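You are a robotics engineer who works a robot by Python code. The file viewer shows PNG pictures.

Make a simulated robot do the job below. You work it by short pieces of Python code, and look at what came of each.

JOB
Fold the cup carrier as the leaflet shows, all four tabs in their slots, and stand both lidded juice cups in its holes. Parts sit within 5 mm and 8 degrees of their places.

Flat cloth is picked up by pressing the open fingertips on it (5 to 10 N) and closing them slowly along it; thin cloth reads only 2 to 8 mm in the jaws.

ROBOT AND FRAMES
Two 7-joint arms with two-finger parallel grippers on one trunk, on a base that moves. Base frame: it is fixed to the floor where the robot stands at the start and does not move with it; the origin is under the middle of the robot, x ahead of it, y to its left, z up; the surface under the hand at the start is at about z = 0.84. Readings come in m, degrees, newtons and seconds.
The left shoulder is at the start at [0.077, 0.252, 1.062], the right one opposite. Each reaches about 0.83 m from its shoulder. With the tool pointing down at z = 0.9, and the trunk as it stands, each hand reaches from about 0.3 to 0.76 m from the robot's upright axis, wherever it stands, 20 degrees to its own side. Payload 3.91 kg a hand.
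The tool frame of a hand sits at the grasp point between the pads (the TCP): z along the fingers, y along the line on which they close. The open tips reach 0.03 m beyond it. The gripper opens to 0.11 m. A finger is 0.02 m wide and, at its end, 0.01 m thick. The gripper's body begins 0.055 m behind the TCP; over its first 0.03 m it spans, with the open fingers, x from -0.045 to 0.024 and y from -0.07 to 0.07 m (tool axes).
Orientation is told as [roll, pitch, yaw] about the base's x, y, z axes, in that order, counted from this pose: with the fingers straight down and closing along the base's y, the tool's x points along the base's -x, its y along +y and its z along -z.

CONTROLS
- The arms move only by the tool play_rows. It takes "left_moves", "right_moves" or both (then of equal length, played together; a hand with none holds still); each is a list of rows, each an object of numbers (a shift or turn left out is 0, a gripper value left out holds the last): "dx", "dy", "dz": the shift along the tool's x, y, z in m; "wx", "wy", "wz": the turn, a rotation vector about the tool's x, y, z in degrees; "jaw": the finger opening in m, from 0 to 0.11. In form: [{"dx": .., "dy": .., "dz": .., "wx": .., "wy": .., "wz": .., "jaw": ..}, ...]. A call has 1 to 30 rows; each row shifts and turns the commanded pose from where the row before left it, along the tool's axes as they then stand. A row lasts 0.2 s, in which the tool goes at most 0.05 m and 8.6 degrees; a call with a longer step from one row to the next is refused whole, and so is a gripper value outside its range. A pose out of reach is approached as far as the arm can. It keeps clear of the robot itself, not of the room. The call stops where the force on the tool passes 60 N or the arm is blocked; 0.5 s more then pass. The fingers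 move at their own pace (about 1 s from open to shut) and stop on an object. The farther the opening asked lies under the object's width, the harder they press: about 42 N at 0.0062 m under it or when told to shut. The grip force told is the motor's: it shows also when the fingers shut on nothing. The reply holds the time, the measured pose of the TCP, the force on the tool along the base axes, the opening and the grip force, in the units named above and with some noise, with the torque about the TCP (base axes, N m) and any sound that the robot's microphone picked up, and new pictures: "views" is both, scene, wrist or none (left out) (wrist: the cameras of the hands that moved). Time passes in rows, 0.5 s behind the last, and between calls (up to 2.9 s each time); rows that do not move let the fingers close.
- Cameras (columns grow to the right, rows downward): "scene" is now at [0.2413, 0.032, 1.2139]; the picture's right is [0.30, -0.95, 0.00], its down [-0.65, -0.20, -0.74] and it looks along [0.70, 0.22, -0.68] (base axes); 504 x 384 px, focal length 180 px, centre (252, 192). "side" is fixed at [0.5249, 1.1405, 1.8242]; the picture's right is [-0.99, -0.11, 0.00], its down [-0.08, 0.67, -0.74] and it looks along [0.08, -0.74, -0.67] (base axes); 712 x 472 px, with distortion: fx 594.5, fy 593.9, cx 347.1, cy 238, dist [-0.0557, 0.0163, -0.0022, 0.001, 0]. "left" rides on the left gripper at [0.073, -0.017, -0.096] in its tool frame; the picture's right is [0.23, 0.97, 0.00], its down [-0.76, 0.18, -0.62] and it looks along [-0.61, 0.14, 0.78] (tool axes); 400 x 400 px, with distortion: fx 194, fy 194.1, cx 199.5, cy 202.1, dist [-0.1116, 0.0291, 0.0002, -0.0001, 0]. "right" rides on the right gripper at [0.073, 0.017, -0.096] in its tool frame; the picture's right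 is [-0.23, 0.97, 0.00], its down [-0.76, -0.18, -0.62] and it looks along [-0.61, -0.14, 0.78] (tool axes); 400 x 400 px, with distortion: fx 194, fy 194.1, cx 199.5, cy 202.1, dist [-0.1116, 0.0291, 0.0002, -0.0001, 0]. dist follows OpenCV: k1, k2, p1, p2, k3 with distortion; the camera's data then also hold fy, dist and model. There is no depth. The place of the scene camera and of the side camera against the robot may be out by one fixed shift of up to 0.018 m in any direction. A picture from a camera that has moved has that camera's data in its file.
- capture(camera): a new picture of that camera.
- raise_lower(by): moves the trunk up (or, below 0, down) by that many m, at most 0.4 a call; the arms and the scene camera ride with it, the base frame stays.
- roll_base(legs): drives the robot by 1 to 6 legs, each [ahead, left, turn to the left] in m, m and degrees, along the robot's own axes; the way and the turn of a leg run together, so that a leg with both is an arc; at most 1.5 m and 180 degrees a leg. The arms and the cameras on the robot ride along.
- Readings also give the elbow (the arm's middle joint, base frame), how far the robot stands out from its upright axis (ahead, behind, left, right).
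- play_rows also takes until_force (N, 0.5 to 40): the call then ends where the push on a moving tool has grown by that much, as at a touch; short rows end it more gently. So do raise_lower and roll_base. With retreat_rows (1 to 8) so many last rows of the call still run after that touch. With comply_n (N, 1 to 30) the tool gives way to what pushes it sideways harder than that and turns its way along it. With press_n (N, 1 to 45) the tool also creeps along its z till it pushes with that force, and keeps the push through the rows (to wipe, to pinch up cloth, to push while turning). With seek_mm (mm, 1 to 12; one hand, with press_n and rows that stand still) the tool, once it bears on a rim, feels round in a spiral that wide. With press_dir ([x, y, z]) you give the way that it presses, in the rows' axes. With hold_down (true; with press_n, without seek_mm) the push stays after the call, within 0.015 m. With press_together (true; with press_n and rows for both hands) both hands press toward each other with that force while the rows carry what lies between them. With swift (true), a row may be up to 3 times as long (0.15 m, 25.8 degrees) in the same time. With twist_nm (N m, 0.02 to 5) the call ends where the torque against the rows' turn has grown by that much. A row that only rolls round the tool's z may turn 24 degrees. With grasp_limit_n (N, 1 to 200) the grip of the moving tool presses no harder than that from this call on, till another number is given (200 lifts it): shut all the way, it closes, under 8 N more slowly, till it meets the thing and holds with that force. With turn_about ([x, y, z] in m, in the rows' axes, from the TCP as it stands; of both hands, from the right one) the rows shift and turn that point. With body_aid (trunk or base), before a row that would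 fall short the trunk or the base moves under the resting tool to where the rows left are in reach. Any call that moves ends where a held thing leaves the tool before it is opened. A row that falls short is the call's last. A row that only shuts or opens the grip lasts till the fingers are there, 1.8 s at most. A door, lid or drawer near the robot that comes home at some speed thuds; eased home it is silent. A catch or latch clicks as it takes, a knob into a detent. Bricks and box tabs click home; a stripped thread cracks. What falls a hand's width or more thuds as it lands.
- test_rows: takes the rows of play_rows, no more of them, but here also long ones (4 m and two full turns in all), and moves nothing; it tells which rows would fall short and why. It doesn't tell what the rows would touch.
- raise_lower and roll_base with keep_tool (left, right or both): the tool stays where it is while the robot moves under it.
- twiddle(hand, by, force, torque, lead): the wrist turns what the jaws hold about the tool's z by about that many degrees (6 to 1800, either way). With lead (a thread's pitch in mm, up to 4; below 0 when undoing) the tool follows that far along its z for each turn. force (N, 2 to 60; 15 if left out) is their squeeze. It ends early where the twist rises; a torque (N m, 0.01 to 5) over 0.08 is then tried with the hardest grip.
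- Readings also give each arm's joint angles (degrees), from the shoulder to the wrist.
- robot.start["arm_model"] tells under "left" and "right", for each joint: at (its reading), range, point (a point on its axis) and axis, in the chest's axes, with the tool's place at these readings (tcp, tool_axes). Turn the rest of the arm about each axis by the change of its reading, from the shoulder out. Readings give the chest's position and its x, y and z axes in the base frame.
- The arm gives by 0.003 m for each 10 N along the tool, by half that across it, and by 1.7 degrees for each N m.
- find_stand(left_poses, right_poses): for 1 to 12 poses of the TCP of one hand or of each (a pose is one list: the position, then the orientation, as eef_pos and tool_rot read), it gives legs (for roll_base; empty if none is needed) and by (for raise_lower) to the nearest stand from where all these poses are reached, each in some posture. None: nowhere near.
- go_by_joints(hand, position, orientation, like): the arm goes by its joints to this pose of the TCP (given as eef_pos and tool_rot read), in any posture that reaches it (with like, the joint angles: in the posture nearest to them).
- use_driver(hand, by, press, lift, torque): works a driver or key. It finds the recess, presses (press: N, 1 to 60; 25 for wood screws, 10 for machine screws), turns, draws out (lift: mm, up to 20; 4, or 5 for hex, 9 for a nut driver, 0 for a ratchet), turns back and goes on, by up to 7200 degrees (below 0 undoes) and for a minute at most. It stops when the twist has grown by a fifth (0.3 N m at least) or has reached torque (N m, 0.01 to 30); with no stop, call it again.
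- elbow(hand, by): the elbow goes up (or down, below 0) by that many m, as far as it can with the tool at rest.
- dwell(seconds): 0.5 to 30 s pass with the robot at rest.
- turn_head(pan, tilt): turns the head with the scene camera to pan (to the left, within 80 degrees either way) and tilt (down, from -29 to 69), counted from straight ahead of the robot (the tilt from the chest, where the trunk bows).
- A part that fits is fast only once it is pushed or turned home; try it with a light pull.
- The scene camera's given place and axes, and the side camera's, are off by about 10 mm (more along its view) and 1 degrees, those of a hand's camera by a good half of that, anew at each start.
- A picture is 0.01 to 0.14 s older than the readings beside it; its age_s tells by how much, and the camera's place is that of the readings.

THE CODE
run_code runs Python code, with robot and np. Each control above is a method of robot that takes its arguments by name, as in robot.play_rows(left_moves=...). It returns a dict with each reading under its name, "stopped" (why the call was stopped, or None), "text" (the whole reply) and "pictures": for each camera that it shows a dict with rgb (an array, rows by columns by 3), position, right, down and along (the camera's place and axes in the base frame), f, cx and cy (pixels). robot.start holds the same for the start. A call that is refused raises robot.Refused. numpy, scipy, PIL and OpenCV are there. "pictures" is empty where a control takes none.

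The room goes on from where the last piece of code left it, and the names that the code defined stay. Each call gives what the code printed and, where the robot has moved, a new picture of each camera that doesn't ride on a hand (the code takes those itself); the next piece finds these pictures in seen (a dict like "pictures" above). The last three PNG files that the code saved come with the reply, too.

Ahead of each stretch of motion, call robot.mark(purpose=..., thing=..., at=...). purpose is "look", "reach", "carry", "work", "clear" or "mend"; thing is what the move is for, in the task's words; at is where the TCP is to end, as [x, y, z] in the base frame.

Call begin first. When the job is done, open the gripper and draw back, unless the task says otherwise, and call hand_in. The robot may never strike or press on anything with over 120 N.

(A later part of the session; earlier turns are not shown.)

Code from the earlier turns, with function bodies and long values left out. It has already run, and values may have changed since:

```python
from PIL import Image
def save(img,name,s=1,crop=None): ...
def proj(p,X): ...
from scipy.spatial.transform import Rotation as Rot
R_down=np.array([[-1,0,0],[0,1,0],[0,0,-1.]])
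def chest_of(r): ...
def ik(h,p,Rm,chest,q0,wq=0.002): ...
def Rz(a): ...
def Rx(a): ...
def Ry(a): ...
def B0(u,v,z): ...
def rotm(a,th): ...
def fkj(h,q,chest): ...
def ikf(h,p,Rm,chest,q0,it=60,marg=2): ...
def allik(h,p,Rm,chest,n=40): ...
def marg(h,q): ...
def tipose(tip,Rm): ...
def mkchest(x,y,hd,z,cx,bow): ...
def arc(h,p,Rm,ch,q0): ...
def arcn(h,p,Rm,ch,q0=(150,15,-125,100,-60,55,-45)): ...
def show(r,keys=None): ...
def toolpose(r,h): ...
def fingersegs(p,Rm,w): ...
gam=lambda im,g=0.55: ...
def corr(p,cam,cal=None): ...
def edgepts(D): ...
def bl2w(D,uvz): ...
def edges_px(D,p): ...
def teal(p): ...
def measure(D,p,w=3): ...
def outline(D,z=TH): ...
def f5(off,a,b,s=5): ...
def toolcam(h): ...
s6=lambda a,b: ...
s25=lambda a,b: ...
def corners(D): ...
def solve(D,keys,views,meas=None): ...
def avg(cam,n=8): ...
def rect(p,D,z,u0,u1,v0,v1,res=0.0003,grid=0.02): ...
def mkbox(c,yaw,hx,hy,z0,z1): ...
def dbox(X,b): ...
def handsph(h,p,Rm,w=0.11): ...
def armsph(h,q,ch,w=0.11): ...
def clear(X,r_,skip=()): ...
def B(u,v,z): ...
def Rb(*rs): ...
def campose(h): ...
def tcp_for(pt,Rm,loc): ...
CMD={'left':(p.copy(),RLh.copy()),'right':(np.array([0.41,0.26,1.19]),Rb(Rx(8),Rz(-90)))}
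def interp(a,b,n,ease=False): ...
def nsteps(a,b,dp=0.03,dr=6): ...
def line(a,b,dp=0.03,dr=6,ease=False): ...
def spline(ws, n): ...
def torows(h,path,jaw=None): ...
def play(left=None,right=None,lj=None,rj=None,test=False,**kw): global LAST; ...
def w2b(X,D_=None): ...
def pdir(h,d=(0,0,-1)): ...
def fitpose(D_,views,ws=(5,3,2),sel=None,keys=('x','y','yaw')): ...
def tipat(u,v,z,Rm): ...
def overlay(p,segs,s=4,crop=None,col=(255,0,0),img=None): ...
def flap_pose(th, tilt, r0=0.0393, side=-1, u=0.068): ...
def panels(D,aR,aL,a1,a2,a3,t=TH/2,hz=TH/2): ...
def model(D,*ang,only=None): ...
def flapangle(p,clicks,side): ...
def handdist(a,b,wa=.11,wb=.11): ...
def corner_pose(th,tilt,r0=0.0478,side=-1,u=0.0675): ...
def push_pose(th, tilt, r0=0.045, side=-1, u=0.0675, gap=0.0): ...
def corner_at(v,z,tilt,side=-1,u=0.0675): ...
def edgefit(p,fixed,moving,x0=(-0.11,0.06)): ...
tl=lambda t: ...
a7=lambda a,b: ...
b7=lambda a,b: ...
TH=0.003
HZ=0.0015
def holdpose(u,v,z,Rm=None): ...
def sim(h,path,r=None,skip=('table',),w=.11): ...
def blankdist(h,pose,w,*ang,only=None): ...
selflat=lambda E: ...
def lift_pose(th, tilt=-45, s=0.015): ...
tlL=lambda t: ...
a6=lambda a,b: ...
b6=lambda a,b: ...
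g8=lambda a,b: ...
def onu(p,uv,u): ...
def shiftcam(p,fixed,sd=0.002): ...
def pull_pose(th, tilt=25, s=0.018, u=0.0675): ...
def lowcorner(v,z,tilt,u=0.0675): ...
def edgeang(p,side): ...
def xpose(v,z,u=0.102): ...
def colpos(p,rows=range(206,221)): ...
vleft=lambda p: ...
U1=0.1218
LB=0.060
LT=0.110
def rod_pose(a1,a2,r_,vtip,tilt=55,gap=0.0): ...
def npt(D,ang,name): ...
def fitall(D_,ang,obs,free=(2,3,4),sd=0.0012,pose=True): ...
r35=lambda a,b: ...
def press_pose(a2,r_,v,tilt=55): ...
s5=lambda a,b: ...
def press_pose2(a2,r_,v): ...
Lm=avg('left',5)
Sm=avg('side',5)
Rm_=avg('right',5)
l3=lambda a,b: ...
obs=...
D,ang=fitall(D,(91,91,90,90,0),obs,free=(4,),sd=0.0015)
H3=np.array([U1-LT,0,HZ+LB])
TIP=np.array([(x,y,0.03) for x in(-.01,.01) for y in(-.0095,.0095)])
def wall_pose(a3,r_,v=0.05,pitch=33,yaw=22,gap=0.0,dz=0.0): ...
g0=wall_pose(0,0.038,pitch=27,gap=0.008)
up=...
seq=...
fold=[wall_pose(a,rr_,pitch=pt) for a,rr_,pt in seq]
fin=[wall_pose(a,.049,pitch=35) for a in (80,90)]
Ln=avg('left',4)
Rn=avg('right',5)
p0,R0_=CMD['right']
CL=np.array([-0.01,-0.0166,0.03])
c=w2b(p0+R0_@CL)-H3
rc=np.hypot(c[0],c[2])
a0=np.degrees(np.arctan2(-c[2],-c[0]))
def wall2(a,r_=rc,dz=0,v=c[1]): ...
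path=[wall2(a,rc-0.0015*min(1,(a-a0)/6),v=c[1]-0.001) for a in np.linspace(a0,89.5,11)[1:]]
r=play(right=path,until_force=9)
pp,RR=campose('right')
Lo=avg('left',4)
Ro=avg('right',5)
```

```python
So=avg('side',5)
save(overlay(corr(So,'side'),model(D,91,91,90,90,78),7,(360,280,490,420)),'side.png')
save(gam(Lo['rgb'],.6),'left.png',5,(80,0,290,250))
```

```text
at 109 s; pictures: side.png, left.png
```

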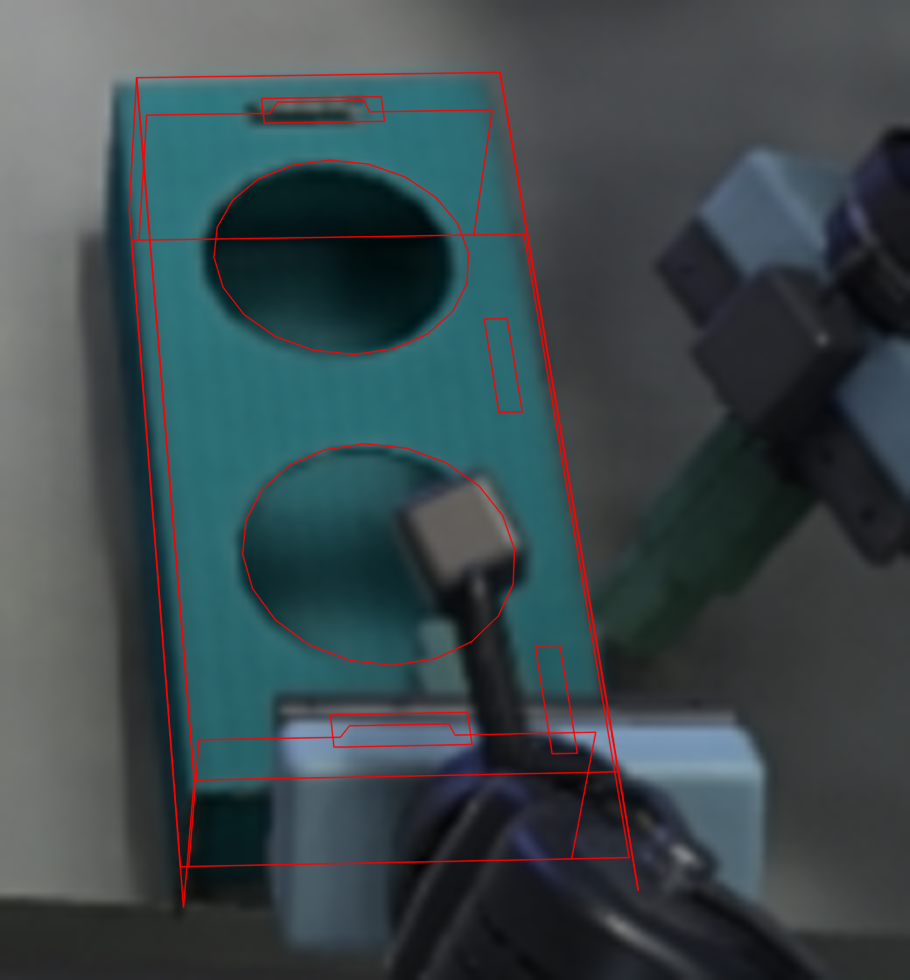

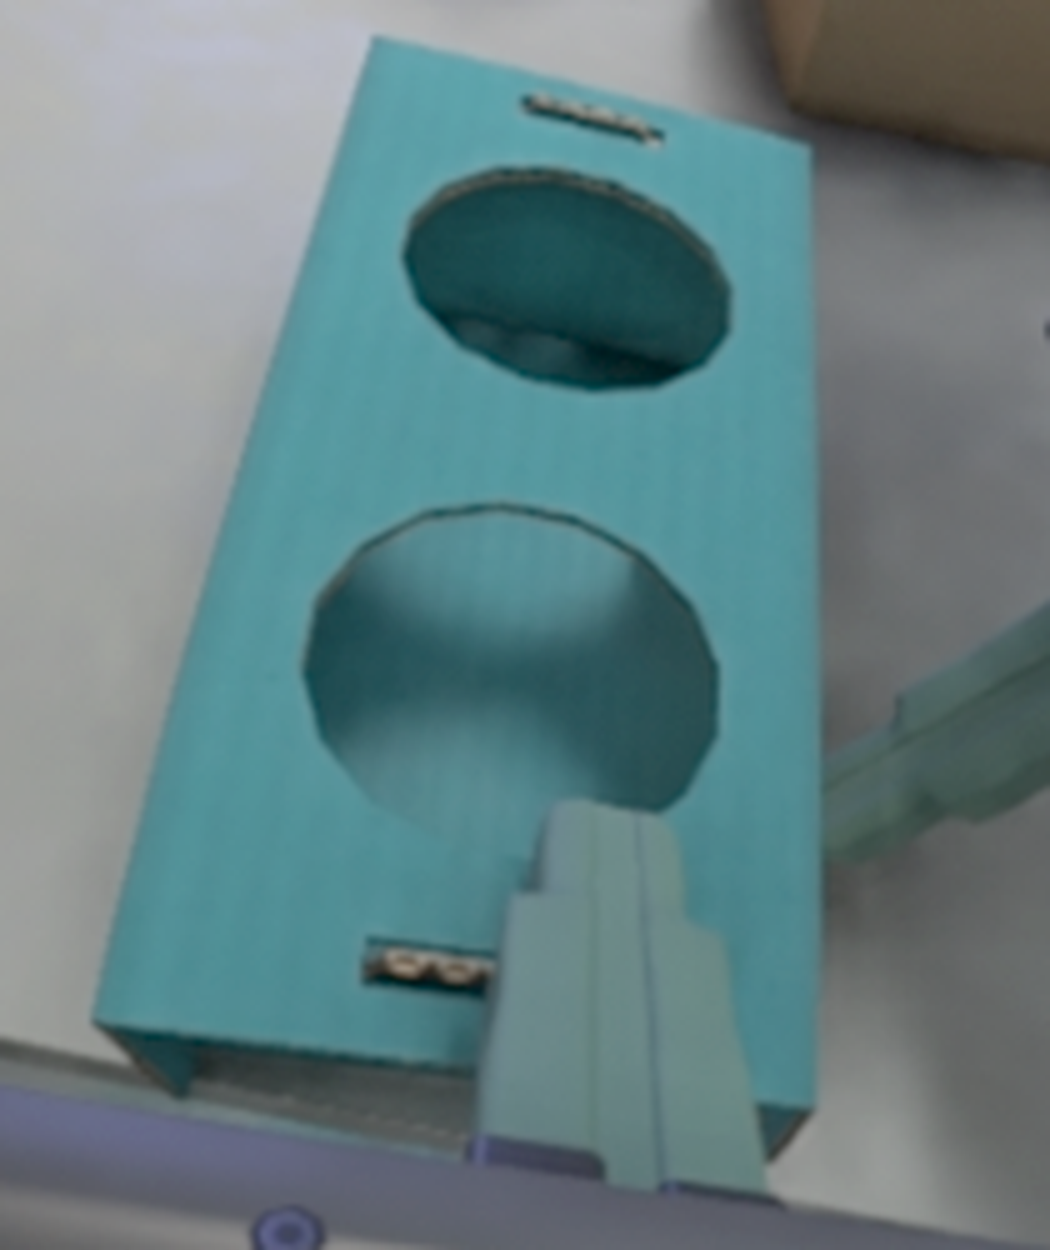

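```python
s7=lambda a,b:f5((360,280),a,b,7); l5=lambda a,b:f5((80,0),a,b,5); r45=lambda a,b:f5((0,110),a,b,4.5)
obs=[(corr(So,'side'),{('top',1):s7(490,78),('back',1):s7(120,84),('back',2):s7(196,792)}),
     (corr(Lo,'left'),{('top',1):l5(809,148),('top',2):l5(814,1106),('back',1):l5(376,38),('back',2):l5(97,1020)}),
     (corr(Ro,'right'),{('top',2):r45(1268,535),('front',10):r45(1239,238),('base',1):r45(1170,228)})]
D,ang=fitall(D,(91,91,90,90,78),obs,free=(4,),sd=0.0015)
CL=np.array([-0.01,-0.0095,0.03]); p0,R0_=CMD['right']; c=w2b(p0+R0_@CL); print('cmd corner',c, 'left contact',w2b(CMD['left'][0]+CMD['left'][1]@np.array([-.01,0,.03])))
def rcorner(u,v,z,Rm): return (tcp_for(B(u,v,z),Rm,CL),Rm)
Rw=Rb(Rz(26),Ry(-35))
shift=[rcorner(c[0]-0.005,c[1],c[2]+0.0005,R0_)]+interp(rcorner(c[0]-0.008,c[1]+0.002,c[2]+0.001,R0_),rcorner(c[0]-0.008,0.092,0.0215,Rw),4)
print([round(handdist(CMD['left'],p_,0,0),3) for p_ in shift+[rcorner(0.011,0.092,0.02,Rw)]]); sim('right',shift+[rcorner(0.011,0.092,0.02,Rw)]); play(right=shift+[rcorner(0.011,0.092,0.02,Rw)],test=True)
```

```text
{'x': np.float64(0.4199), 'y': np.float64(0.3835), 'yaw': np.float64(8.8395)} [91.  91.  90.  90.  75.3] res [-0.7 -0.4  0.2  0.3  0.  -0.2  0.2  0.2  0.4  0.2  0.   0.  -0.4 -0.2  0.   0.3 -0.  -0.1 -0.  -0.4]
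cmd corner [0.0066 0.0428 0.0252] left contact [0.0518 0.0984 0.0624]
[np.float64(0.07), np.float64(0.063), np.float64(0.057), np.float64(0.051), np.float64(0.046), np.float64(0.037)]
right min clear 0.092 box1 row 0 all ok True min margin 8 end q [ 131.  -15. -122.  105. -126.   53.  -75.] elb [0.37 0.17 1.22]
every row is in reach
at 109 s; pictures: scene, side
```

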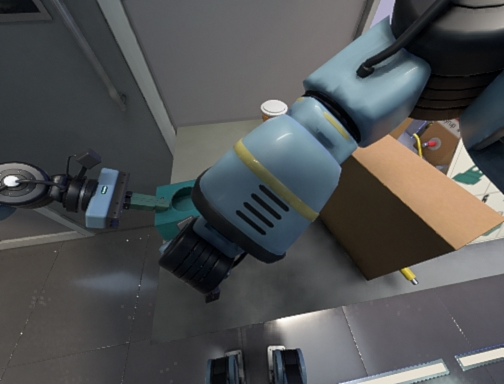

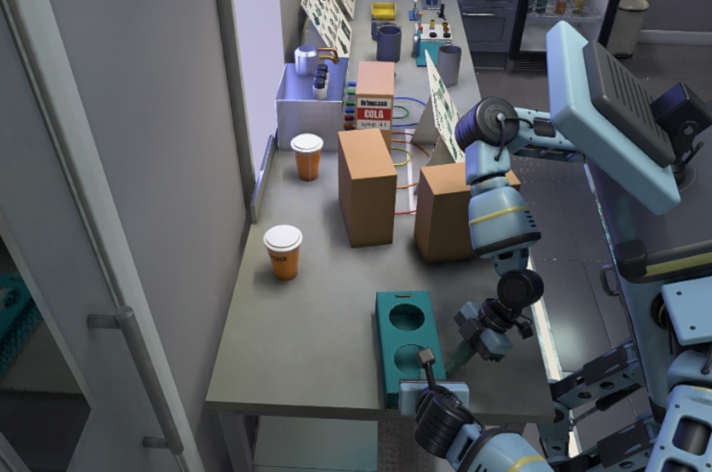

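```python
shift=[rcorner(c[0]-0.007,c[1]-0.001,c[2]+0.001,R0_),rcorner(c[0]-0.014,c[1],c[2]+0.002,R0_)]+interp(rcorner(c[0]-0.016,c[1]+0.002,c[2]+0.002,R0_),rcorner(c[0]-0.017,0.094,0.0235,Rw),4)
shift+=[rcorner(-0.006,0.094,0.0215,Rw),rcorner(-0.001,0.094,0.020,Rw)]
r=play(right=shift)
path=[rcorner(u,0.094,0.020+0.001*i/10,Rw) for i,u in enumerate(np.linspace(0.001,0.017,11))]
r=play(right=path,until_force=8)
pp,RR=campose('right'); print(w2b(pp+RR@CL),r['left_force'])
Lp=avg('left',4); Rp=avg('right',5)
save(overlay(corr(Lp,'left'),model(D,91,91,90,90,90,only=('top','front')),2.5,img=gam(Lp['rgb'],.6)),'left.png')
save(gam(Rp['rgb'],.6),'right.png',4.5,(0,110,310,280))
```

```text
right at [0.3776 0.4705 0.8788] err mm [-0.7  1.   1.5] rot [-0.1 -0.1  0.1] F [-4.9, 1.8, 0.5] T [0.01, 0.07, 0.07] w 0.0 0.0 elb [0.3772, 0.1583, 1.1914] q [127.2, -12.5, -116.9, 107.3, -128.4, 60.4, -77.5]
  | left_still pressing with: 19
  | right joints allow a turn about the tool's z of: [300.0, -10.0]
right at [0.3847 0.471  0.8785] err mm [-11.4  -1.4   0.1] rot [-0.3  0.6  0.5] F [-1.7, -0.7, -0.9] T [-0.01, 0.07, 0.03] w 0.0 0.1 elb [0.3797, 0.1511, 1.1918] q [127.1, -12.0, -116.8, 105.9, -127.0, 58.7, -79.8]
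  | left_still pressing with: 19
  | right joints allow a turn about the tool's z of: [300.0, -10.0]
  | stopped in row 10 (right hand): the force on the tool changed by as much as was asked; the commanded pose now lies on the row's line, as far along as the tool got
[0.0053 0.0946 0.0208] [4.7, -0.1, 18.4]
at 114 s; pictures: scene, side, left.png, right.png
```

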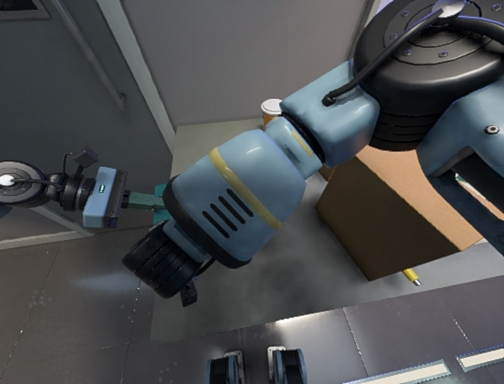

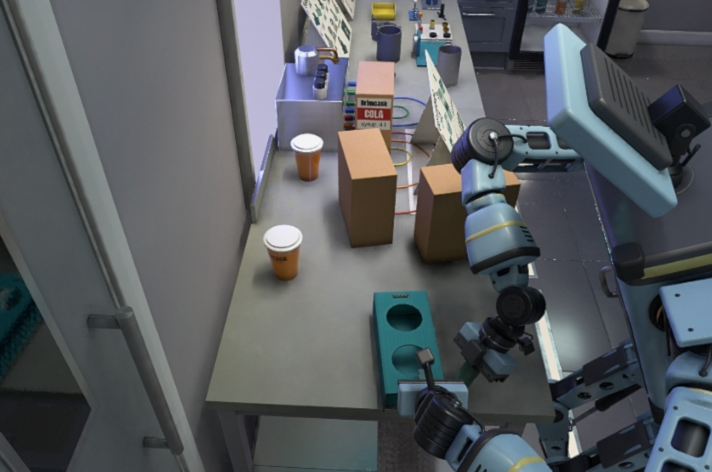

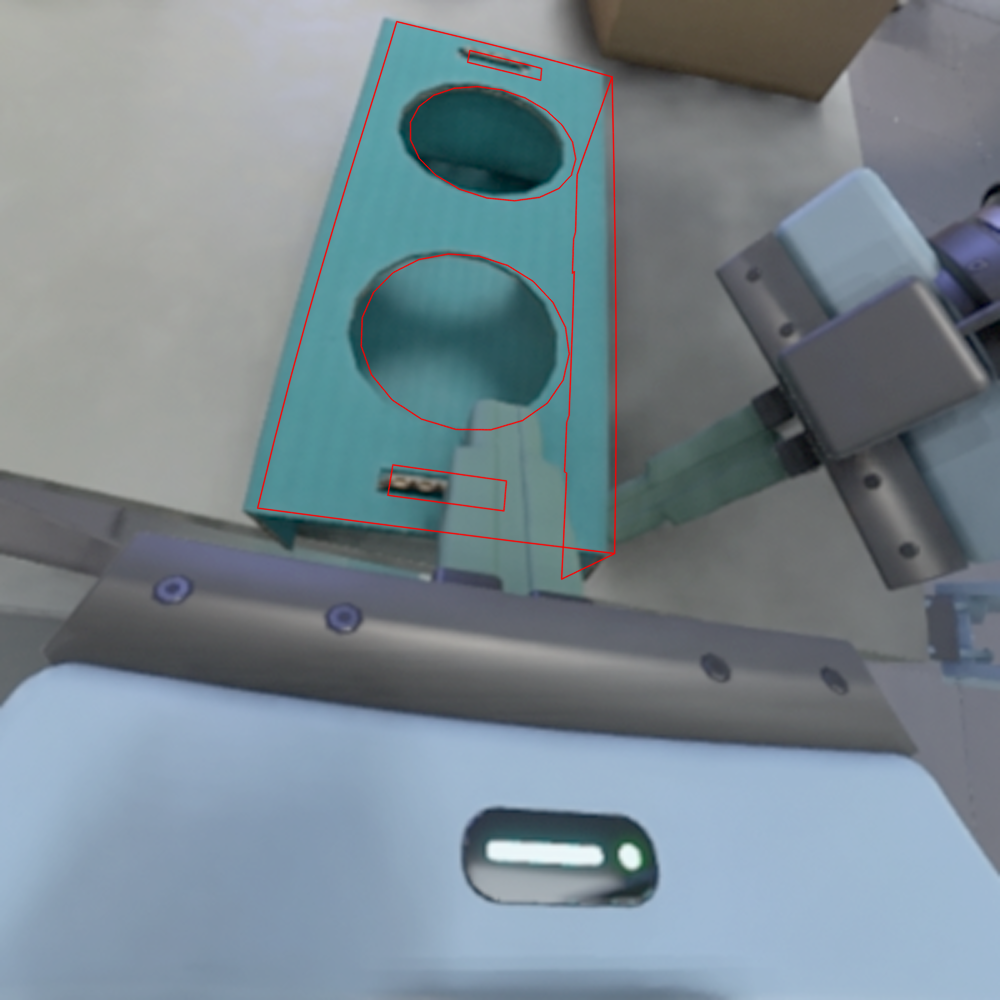

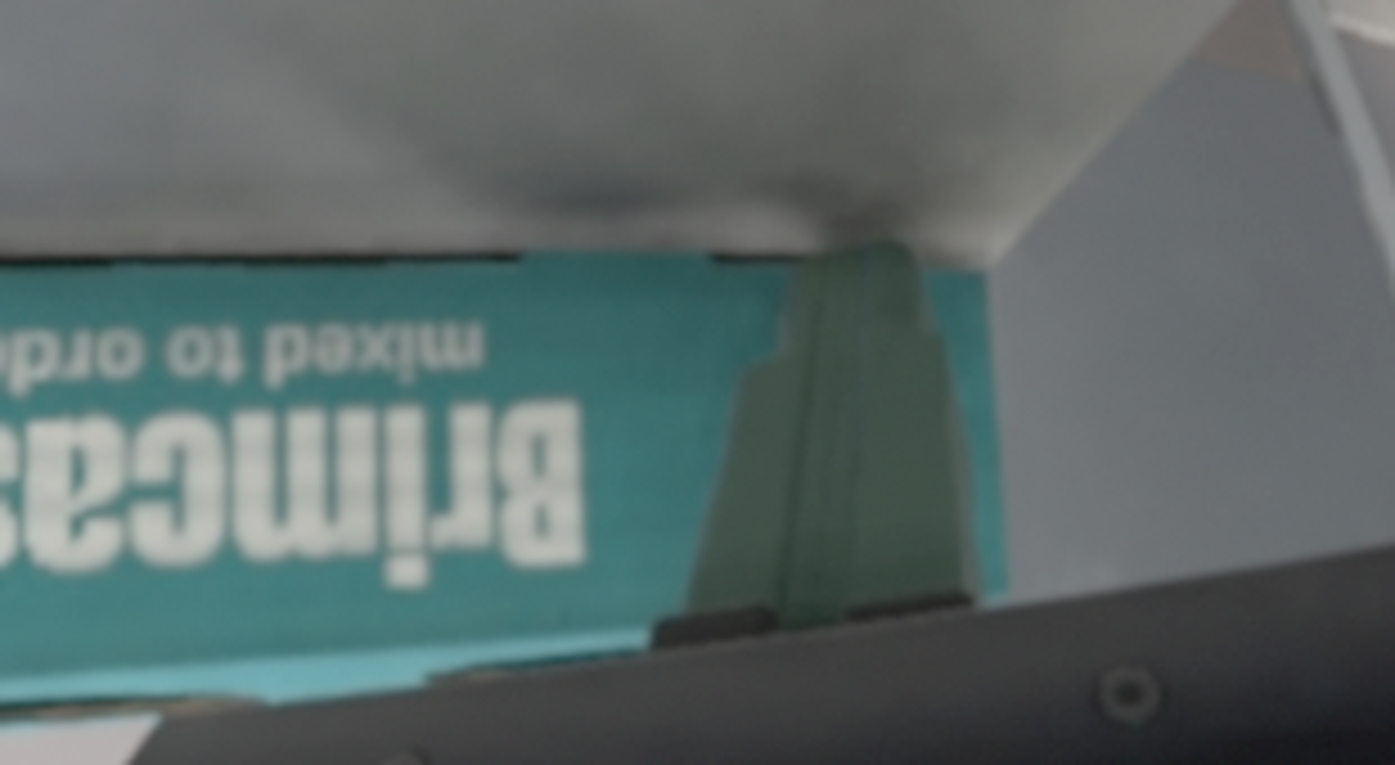

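```python
def topfit(views,ang=(91,91,90,90,77)):
    """pose from the top face's outline and holes (teal edges)"""
    pass
obs=[(corr(Lp,'left'),{('top',1):s25(597,72),('top',2):s25(603,555),('back',1):s25(385,18),('back',2):s25(246,510)})]
Dn,_=fitall(D,(91,91,90,90,77),obs,free=(),sd=0.0012)
pp,RR=campose('left'); print(w2b(pp+RR@np.array([-.01,0,.03]),Dn), np.round(Rot.from_matrix(Rb(Rx(-55),Rz(90))@RR.T).inv().as_rotvec(degrees=True)@Rz(D['yaw']),2))
D=Dn
CMD['left']=(pp,RR)
vax=Rz(D['yaw'])@np.array([0,1,0]); uax=Rz(D['yaw'])@np.array([1,0,0]); zax=np.array([0,0,1.])
def rock(pose,deg,loc):
    """turn about the carrier's long axis through the tool point loc; deg>0 lowers the far side"""
    piv=pose[0]+pose[1]@np.array(loc); M=Rot.from_rotvec(vax*np.radians(deg)).as_matrix(); return (piv+M@(pose[0]-piv),M@pose[1])
def sh(pose,d): return (pose[0]+d,pose[1])
a=sh(rock(CMD['left'],-2.5,(-.01,.0095,.03)),zax*0.0022)
far=-a[1][:,1]; print('far dir',far@Rz(D['yaw']))
far=far-vax*(far@vax)
path=interp(CMD['left'],a,2)+[sh(a,far*d) for d in (0.008,0.019,0.028,0.028)]
robot.mark(purpose="work",thing="cup carrier: brace at the back crease",at=path[-1][0].tolist())
r=play(left=path,lj={3:0.056}); print(r['right_force'])
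Lq=avg('left',4); Rq=avg('right',4)
save(overlay(corr(Lq,'left'),model(D,91,91,90,90,77,only=('top',)),3,img=gam(Lq['rgb'],.6)),'left.png')
```

```text
{'x': np.float64(0.4247), 'y': np.float64(0.3844), 'yaw': np.float64(9.4855)} [91. 91. 90. 90. 77.] res [ 1.3  0.5  0.5 -1.  -0.9  0.7 -0.7  0.3]
[0.0505 0.0991 0.064 ] [-0.89 -0.75 -2.41]
far dir [ 0.997  -0.0533  0.057 ]
left at [0.4813 0.5133 0.9286] err mm [-0.8 -0.7 -3.2] rot [0.1 0.4 0. ] F [6.8, 1.4, 13.6] T [-0.28, 0.17, 0.12] w 0.0556 0.1 elb [0.2197, 0.858, 1.0881] q [93.7, 65.7, -81.1, 108.9, -55.3, 43.7, -65.1]
  | left joints allow a turn about the tool's z of: [110.0, -280.0]
[-3.5, -0.6, 0.3]
at 115 s; pictures: scene, side, left.png
```

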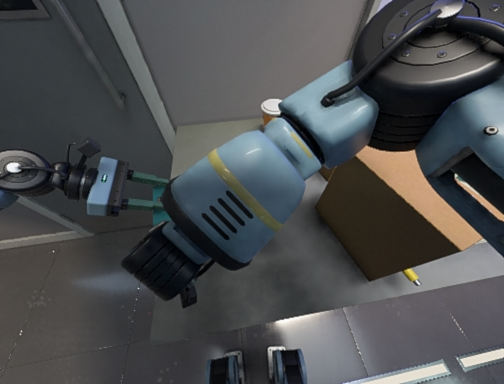

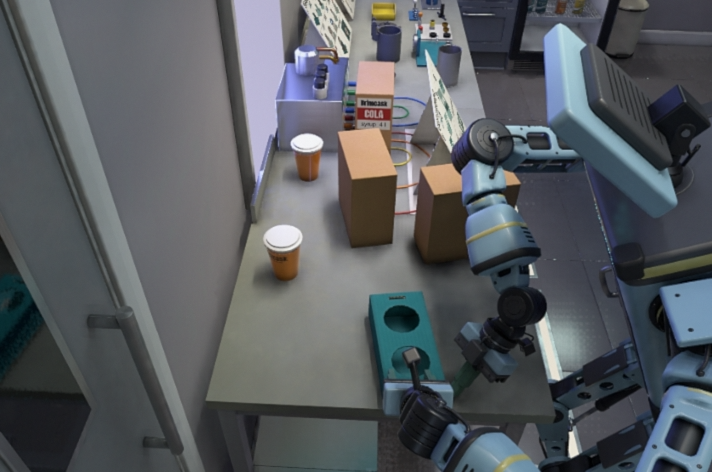

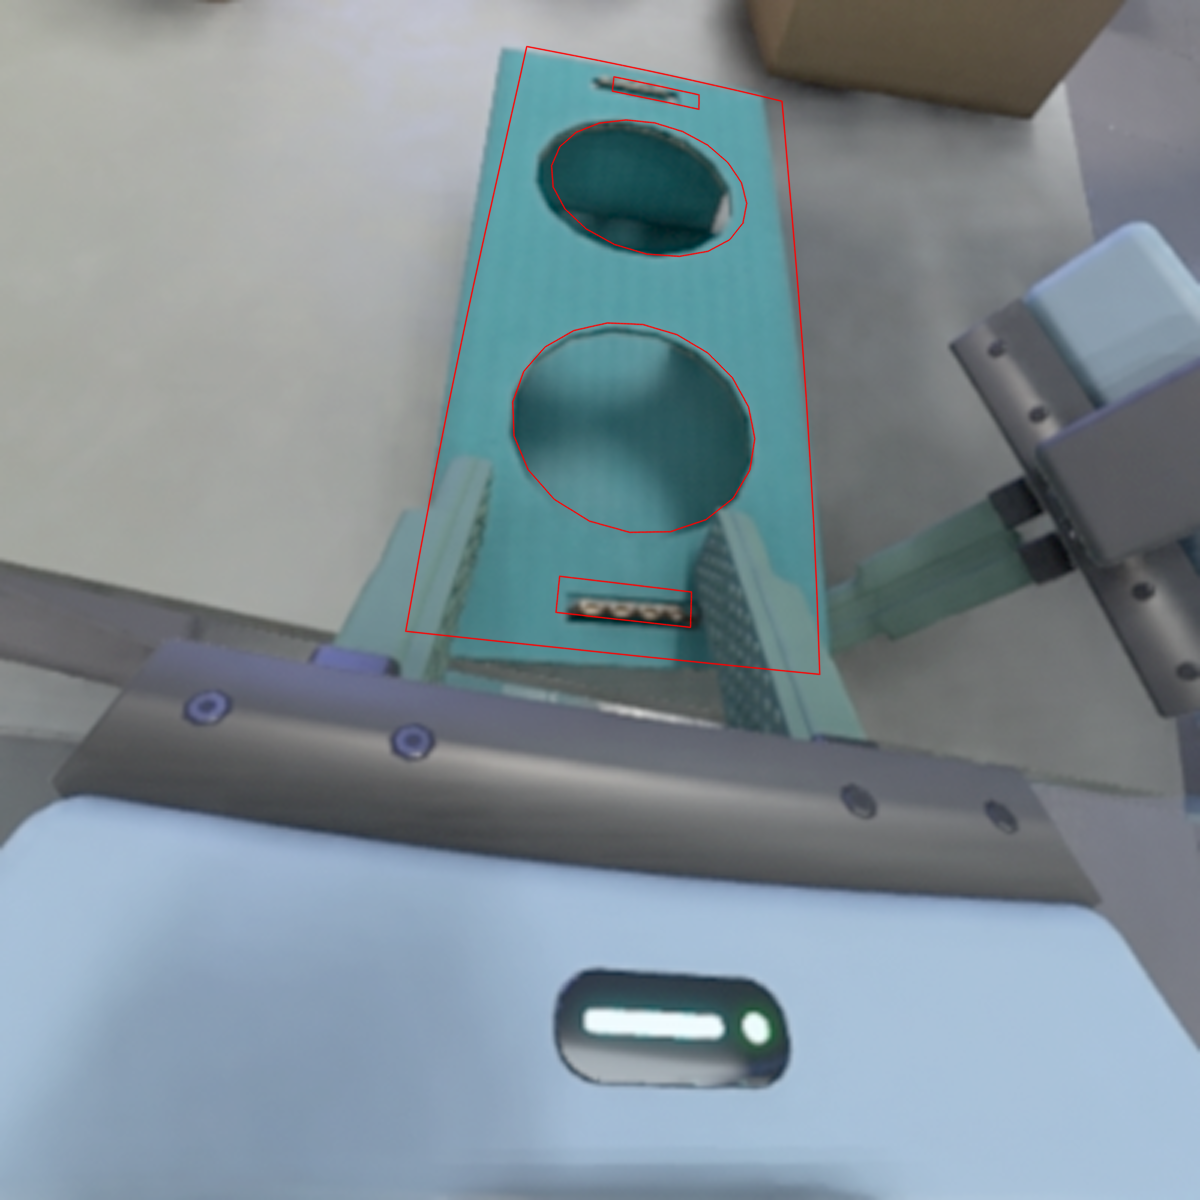

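```python
Sq=avg('side',6)
def topedges(D_):
    E=[]
    for s in(-1,1):
        for a in np.linspace(0,2*np.pi,24,endpoint=False): E.append((U1-LT/2+0.0365*np.cos(a),s*D_['vh']+0.0365*np.sin(a),-np.cos(a),-np.sin(a)))
    return np.array(E)
obs=[(corr(Lq,'left'),{('top',1):l3(763,96),('back',1):l3(503,49)}),
     (corr(Rq,'right'),{})]
save(overlay(corr(Sq,'side'),model(dict(D,yaw=12.5,x=0.429,y=0.3865),91,91,90,90,77),7,(350,280,490,420)),'side.png')
save(gam(Lq['rgb'],.6),'left.png',6,(100,100,310,260))
save(gam(Rq['rgb'],.6),'right.png',4.5,(0,110,310,280))
```

```text
at 115 s; pictures: side.png, left.png, right.png
```

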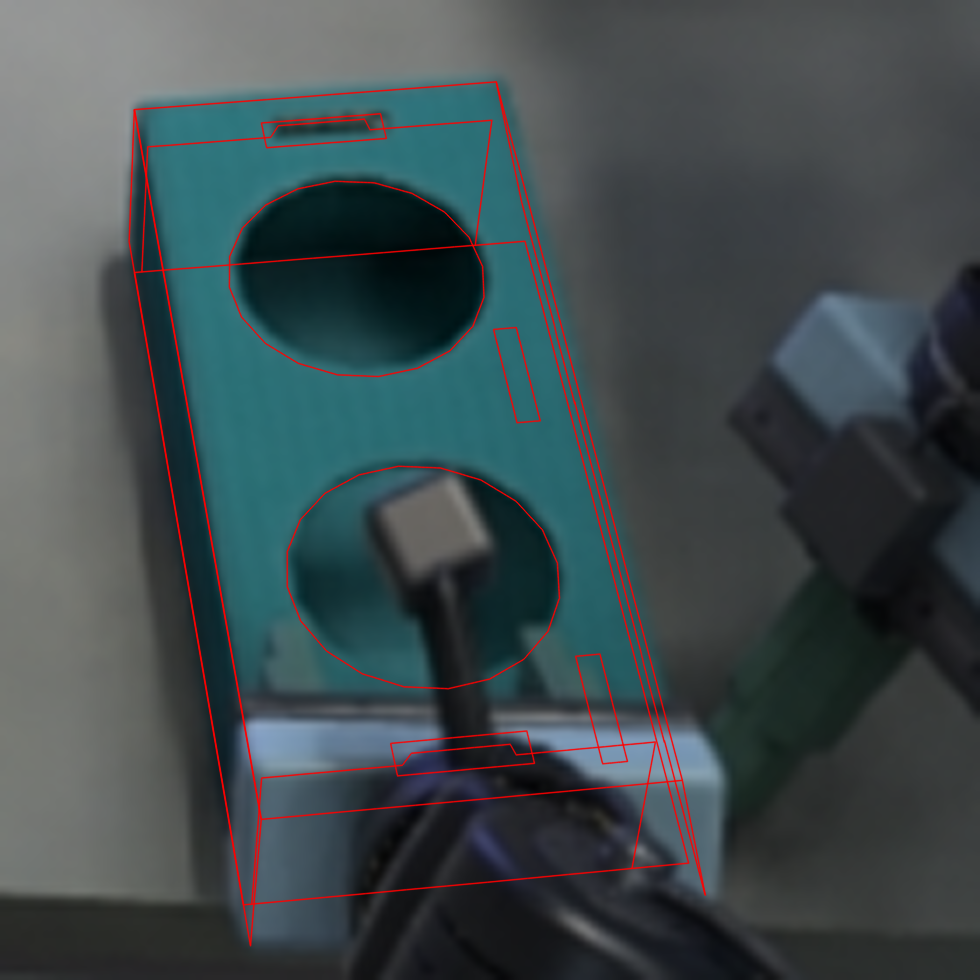

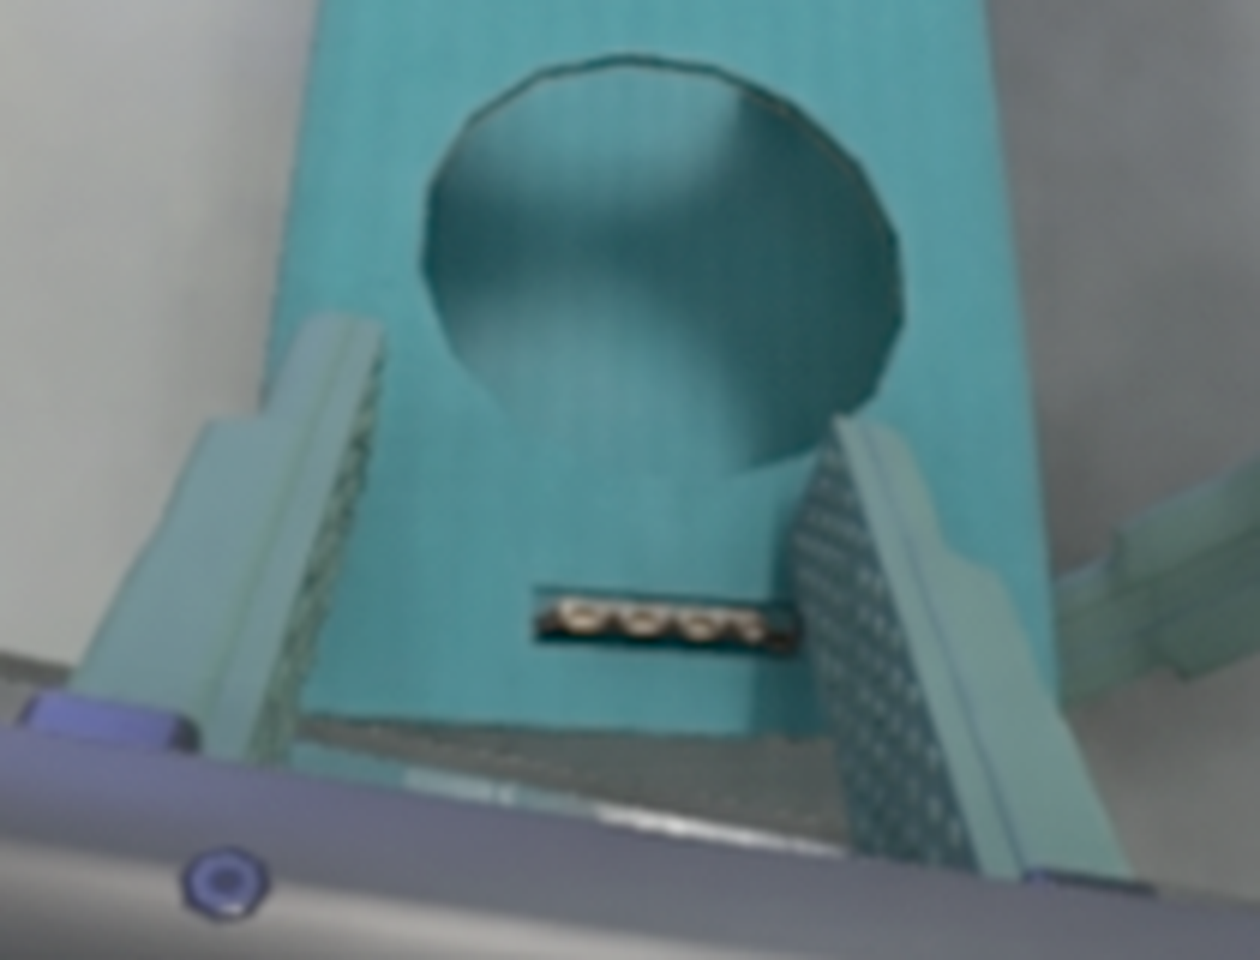

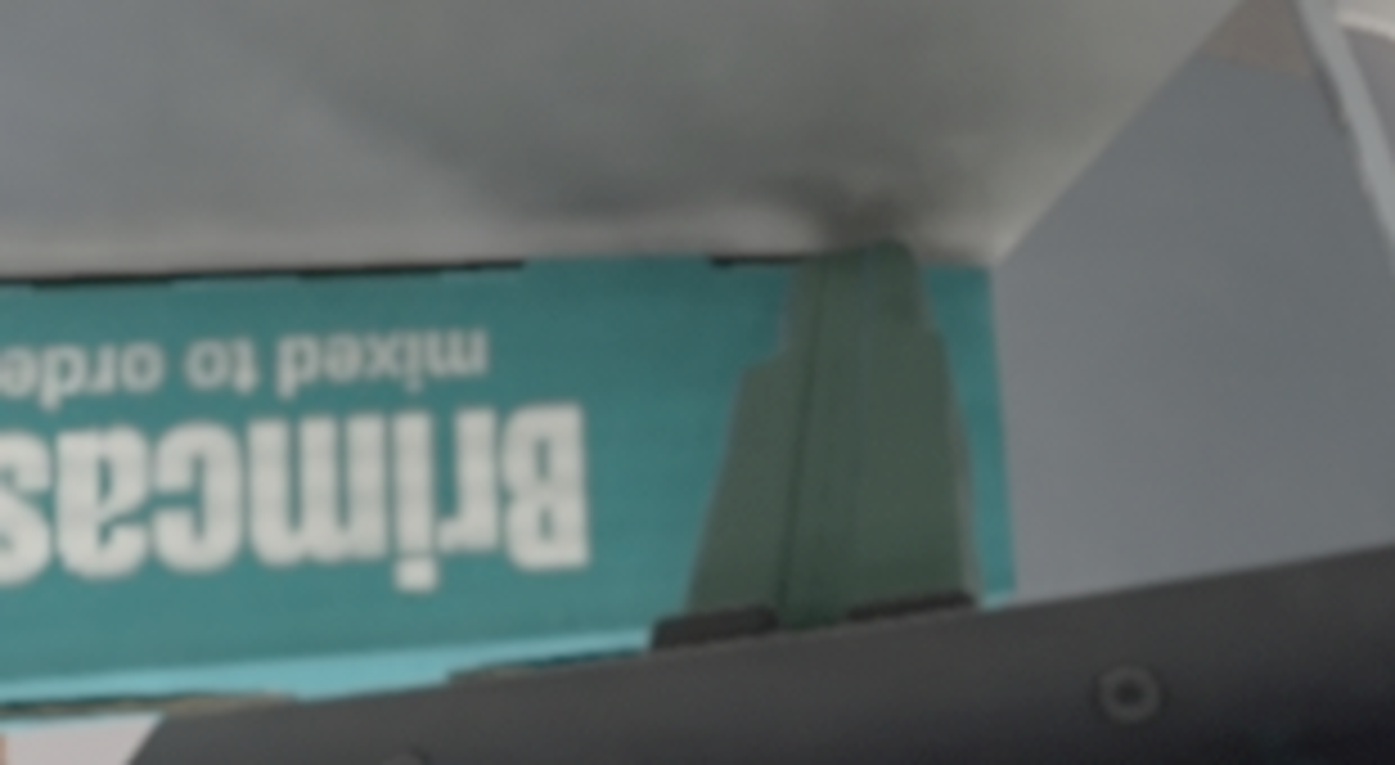

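```python
D.update(x=0.4285,y=0.3855,yaw=12.5)
Lq=corr(avg('left',8),'left'); Rq=corr(avg('right',8),'right'); Sq=corr(avg('side',8),'side'); Cq=corr(avg('scene',8),'scene')
ang=(90,90,90,90,77)
M=model(D,*ang)
Image.fromarray(overlay(Lq,M,s=3,img=gam(Lq['rgb']))).save('a.png')
Image.fromarray(overlay(Rq,M,s=3,img=gam(Rq['rgb']))).save('b.png')
c=proj(Sq,B(0.06,0,0.03)); print(c)
cr=(int(c[0]-90),int(c[1]-80),int(c[0]+90),int(c[1]+80))
save(gam(Sq['rgb']),'c.png',6,cr)
```

```text
[407.5641 348.8497]
at 115 s; pictures: a.png, b.png, c.png
```

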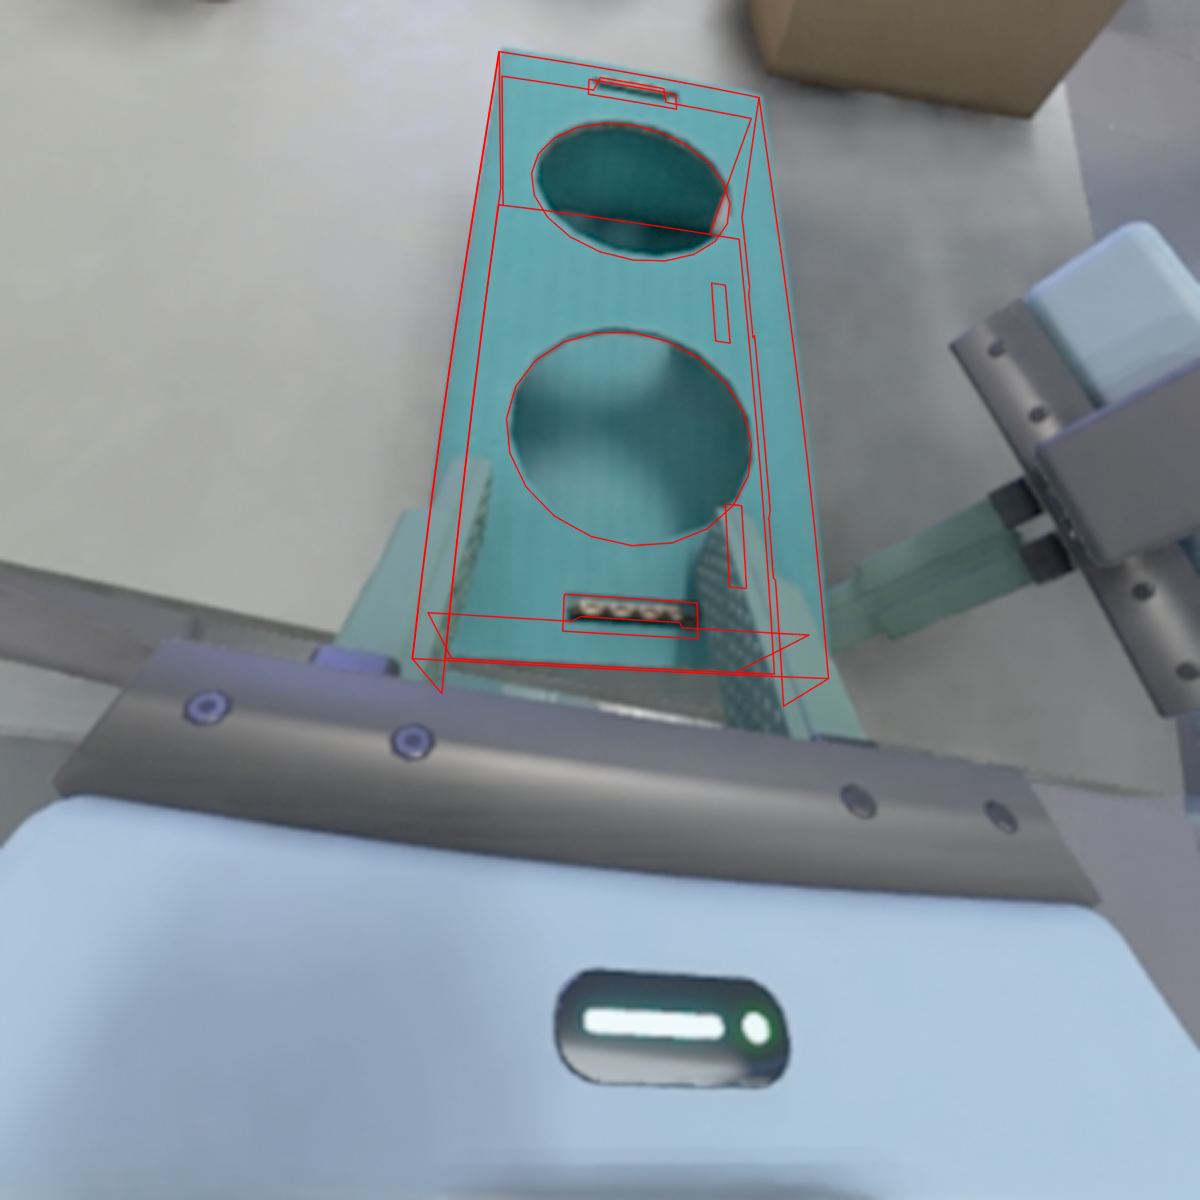

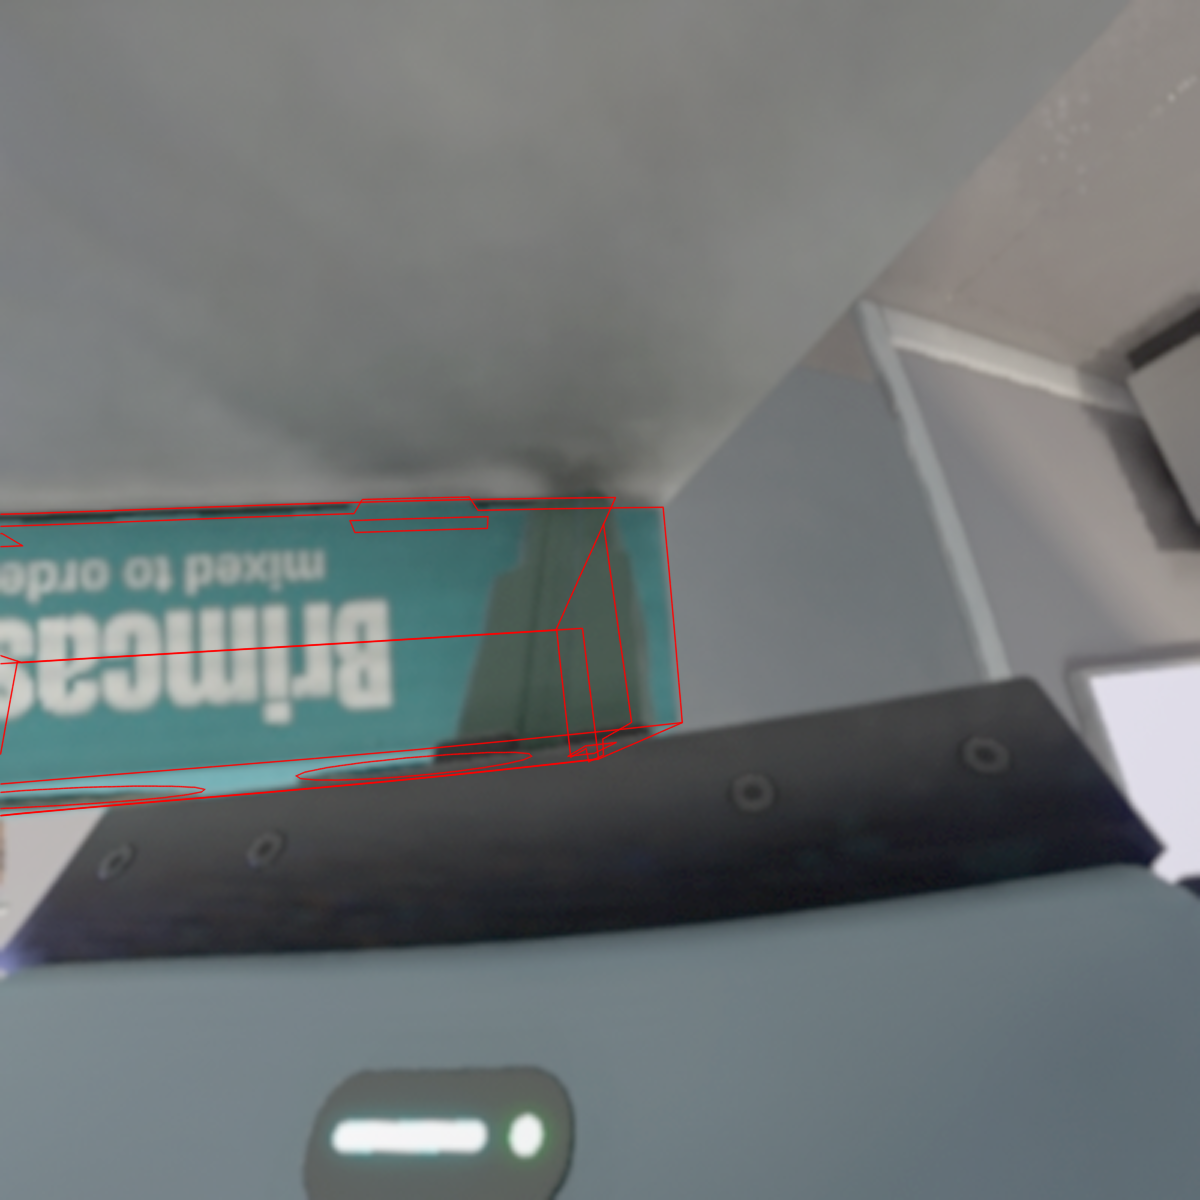

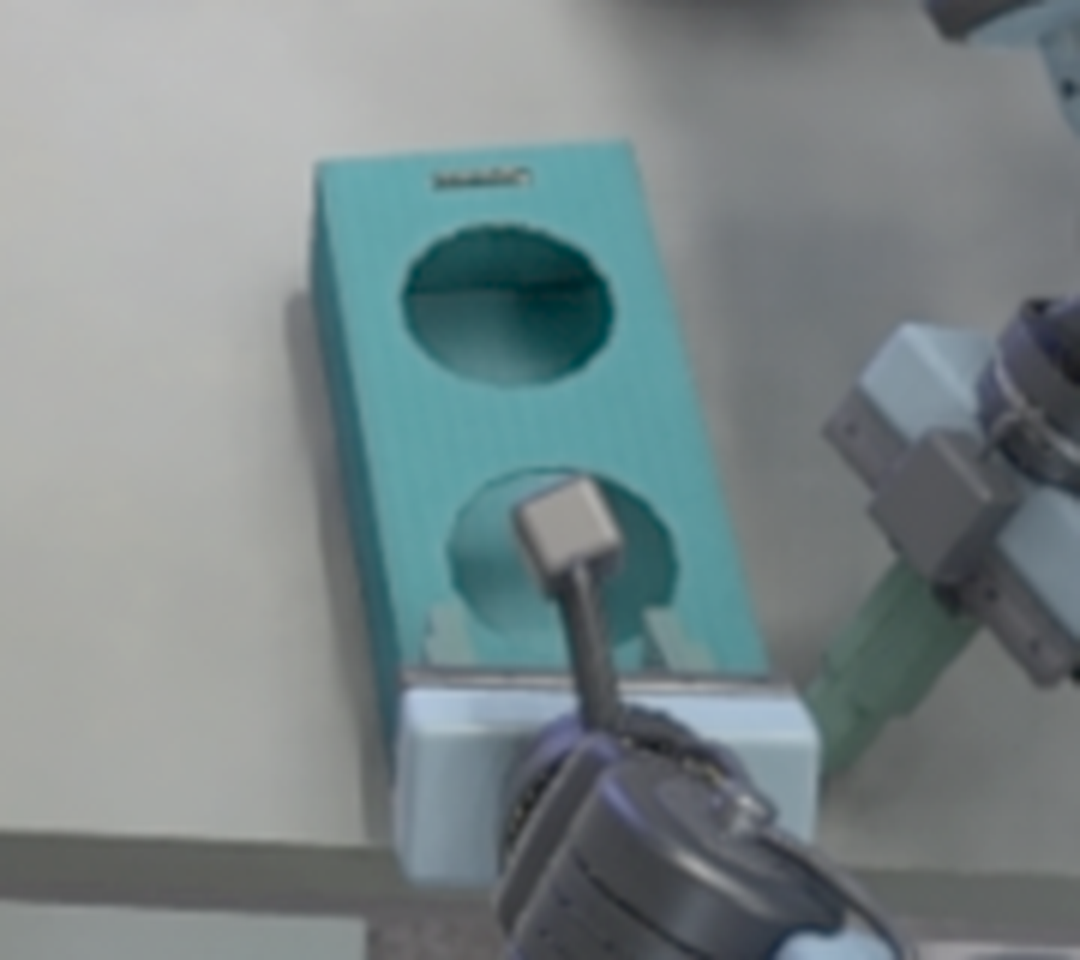

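```python
vax=Rz(D['yaw'])@np.array([0,1.,0]); uax=Rz(D['yaw'])@np.array([1.,0,0]); zax=np.array([0,0,1.])
def mpose(h,n=8):
    ps=[campose(h) for i in range(n)]
    return np.mean([p[0] for p in ps],0), Rot.from_matrix([p[1] for p in ps]).mean().as_matrix()
PL=mpose('left'); PR=mpose('right')
print(PL,PR)
w=0.0556/2
for nm,P in (('meas',PL),('cmd',CMD['left'])):
    for loc in [(-.01,w,.03),(-.01,w+.0095,.03),(-.01,-w,.03),(-.01,-w-.0095,.03)]:
        print(nm,loc,w2b(P[0]+P[1]@np.array(loc)))
for nm,P in (('meas',PR),('cmd',CMD['right'])):
    for loc in [CL,(-.01,.0095,.03),(.01,-.0095,.03),(.01,.0095,.03)]:
        print(nm,loc,w2b(P[0]+P[1]@np.array(loc)))
save(gam(Rq['rgb']),'b.png',8,(90,150,240,200))
print(handdist(PL,PR,.056,0))
```

```text
(array([0.4813, 0.5133, 0.9286]), array([[ 0.0221, -0.9924,  0.1213],
       [-0.5656, -0.1125, -0.8169],
       [ 0.8243, -0.0505, -0.5638]])) (array([0.3848, 0.4698, 0.8787]), array([[-0.6756, -0.5723,  0.4649],
       [-0.4731,  0.8201,  0.322 ],
       [-0.5655, -0.0024, -0.8247]]))
meas (-0.01, 0.0278, 0.03) [0.0508 0.0971 0.0636]
meas (-0.01, 0.0373, 0.03) [0.0414 0.0981 0.0631]
meas (-0.01, -0.0278, 0.03) [0.106  0.0912 0.0664]
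meas (-0.01, -0.0373, 0.03) [0.1155 0.0902 0.0669]
cmd (-0.01, 0.0278, 0.03) [0.0519 0.0975 0.0666]
cmd (-0.01, 0.0373, 0.03) [0.0425 0.0985 0.0661]
cmd (-0.01, -0.0278, 0.03) [0.1071 0.0916 0.0698]
cmd (-0.01, -0.0373, 0.03) [0.1165 0.0906 0.0703]
meas [-0.01   -0.0095  0.03  ] [0.0025 0.0926 0.0211]
meas (-0.01, 0.0095, 0.03) [-0.0047  0.1101  0.021 ]
meas (0.01, -0.0095, 0.03) [-0.0127  0.0862  0.0098]
meas (0.01, 0.0095, 0.03) [-0.02    0.1038  0.0097]
cmd [-0.01   -0.0095  0.03  ] [0.0026 0.094  0.0208]
cmd (-0.01, 0.0095, 0.03) [-0.0048  0.1115  0.0209]
cmd (0.01, -0.0095, 0.03) [-0.0127  0.0876  0.0096]
cmd (0.01, 0.0095, 0.03) [-0.02    0.1051  0.0096]
0.05632151786027713
at 115 s; pictures: b.png
```

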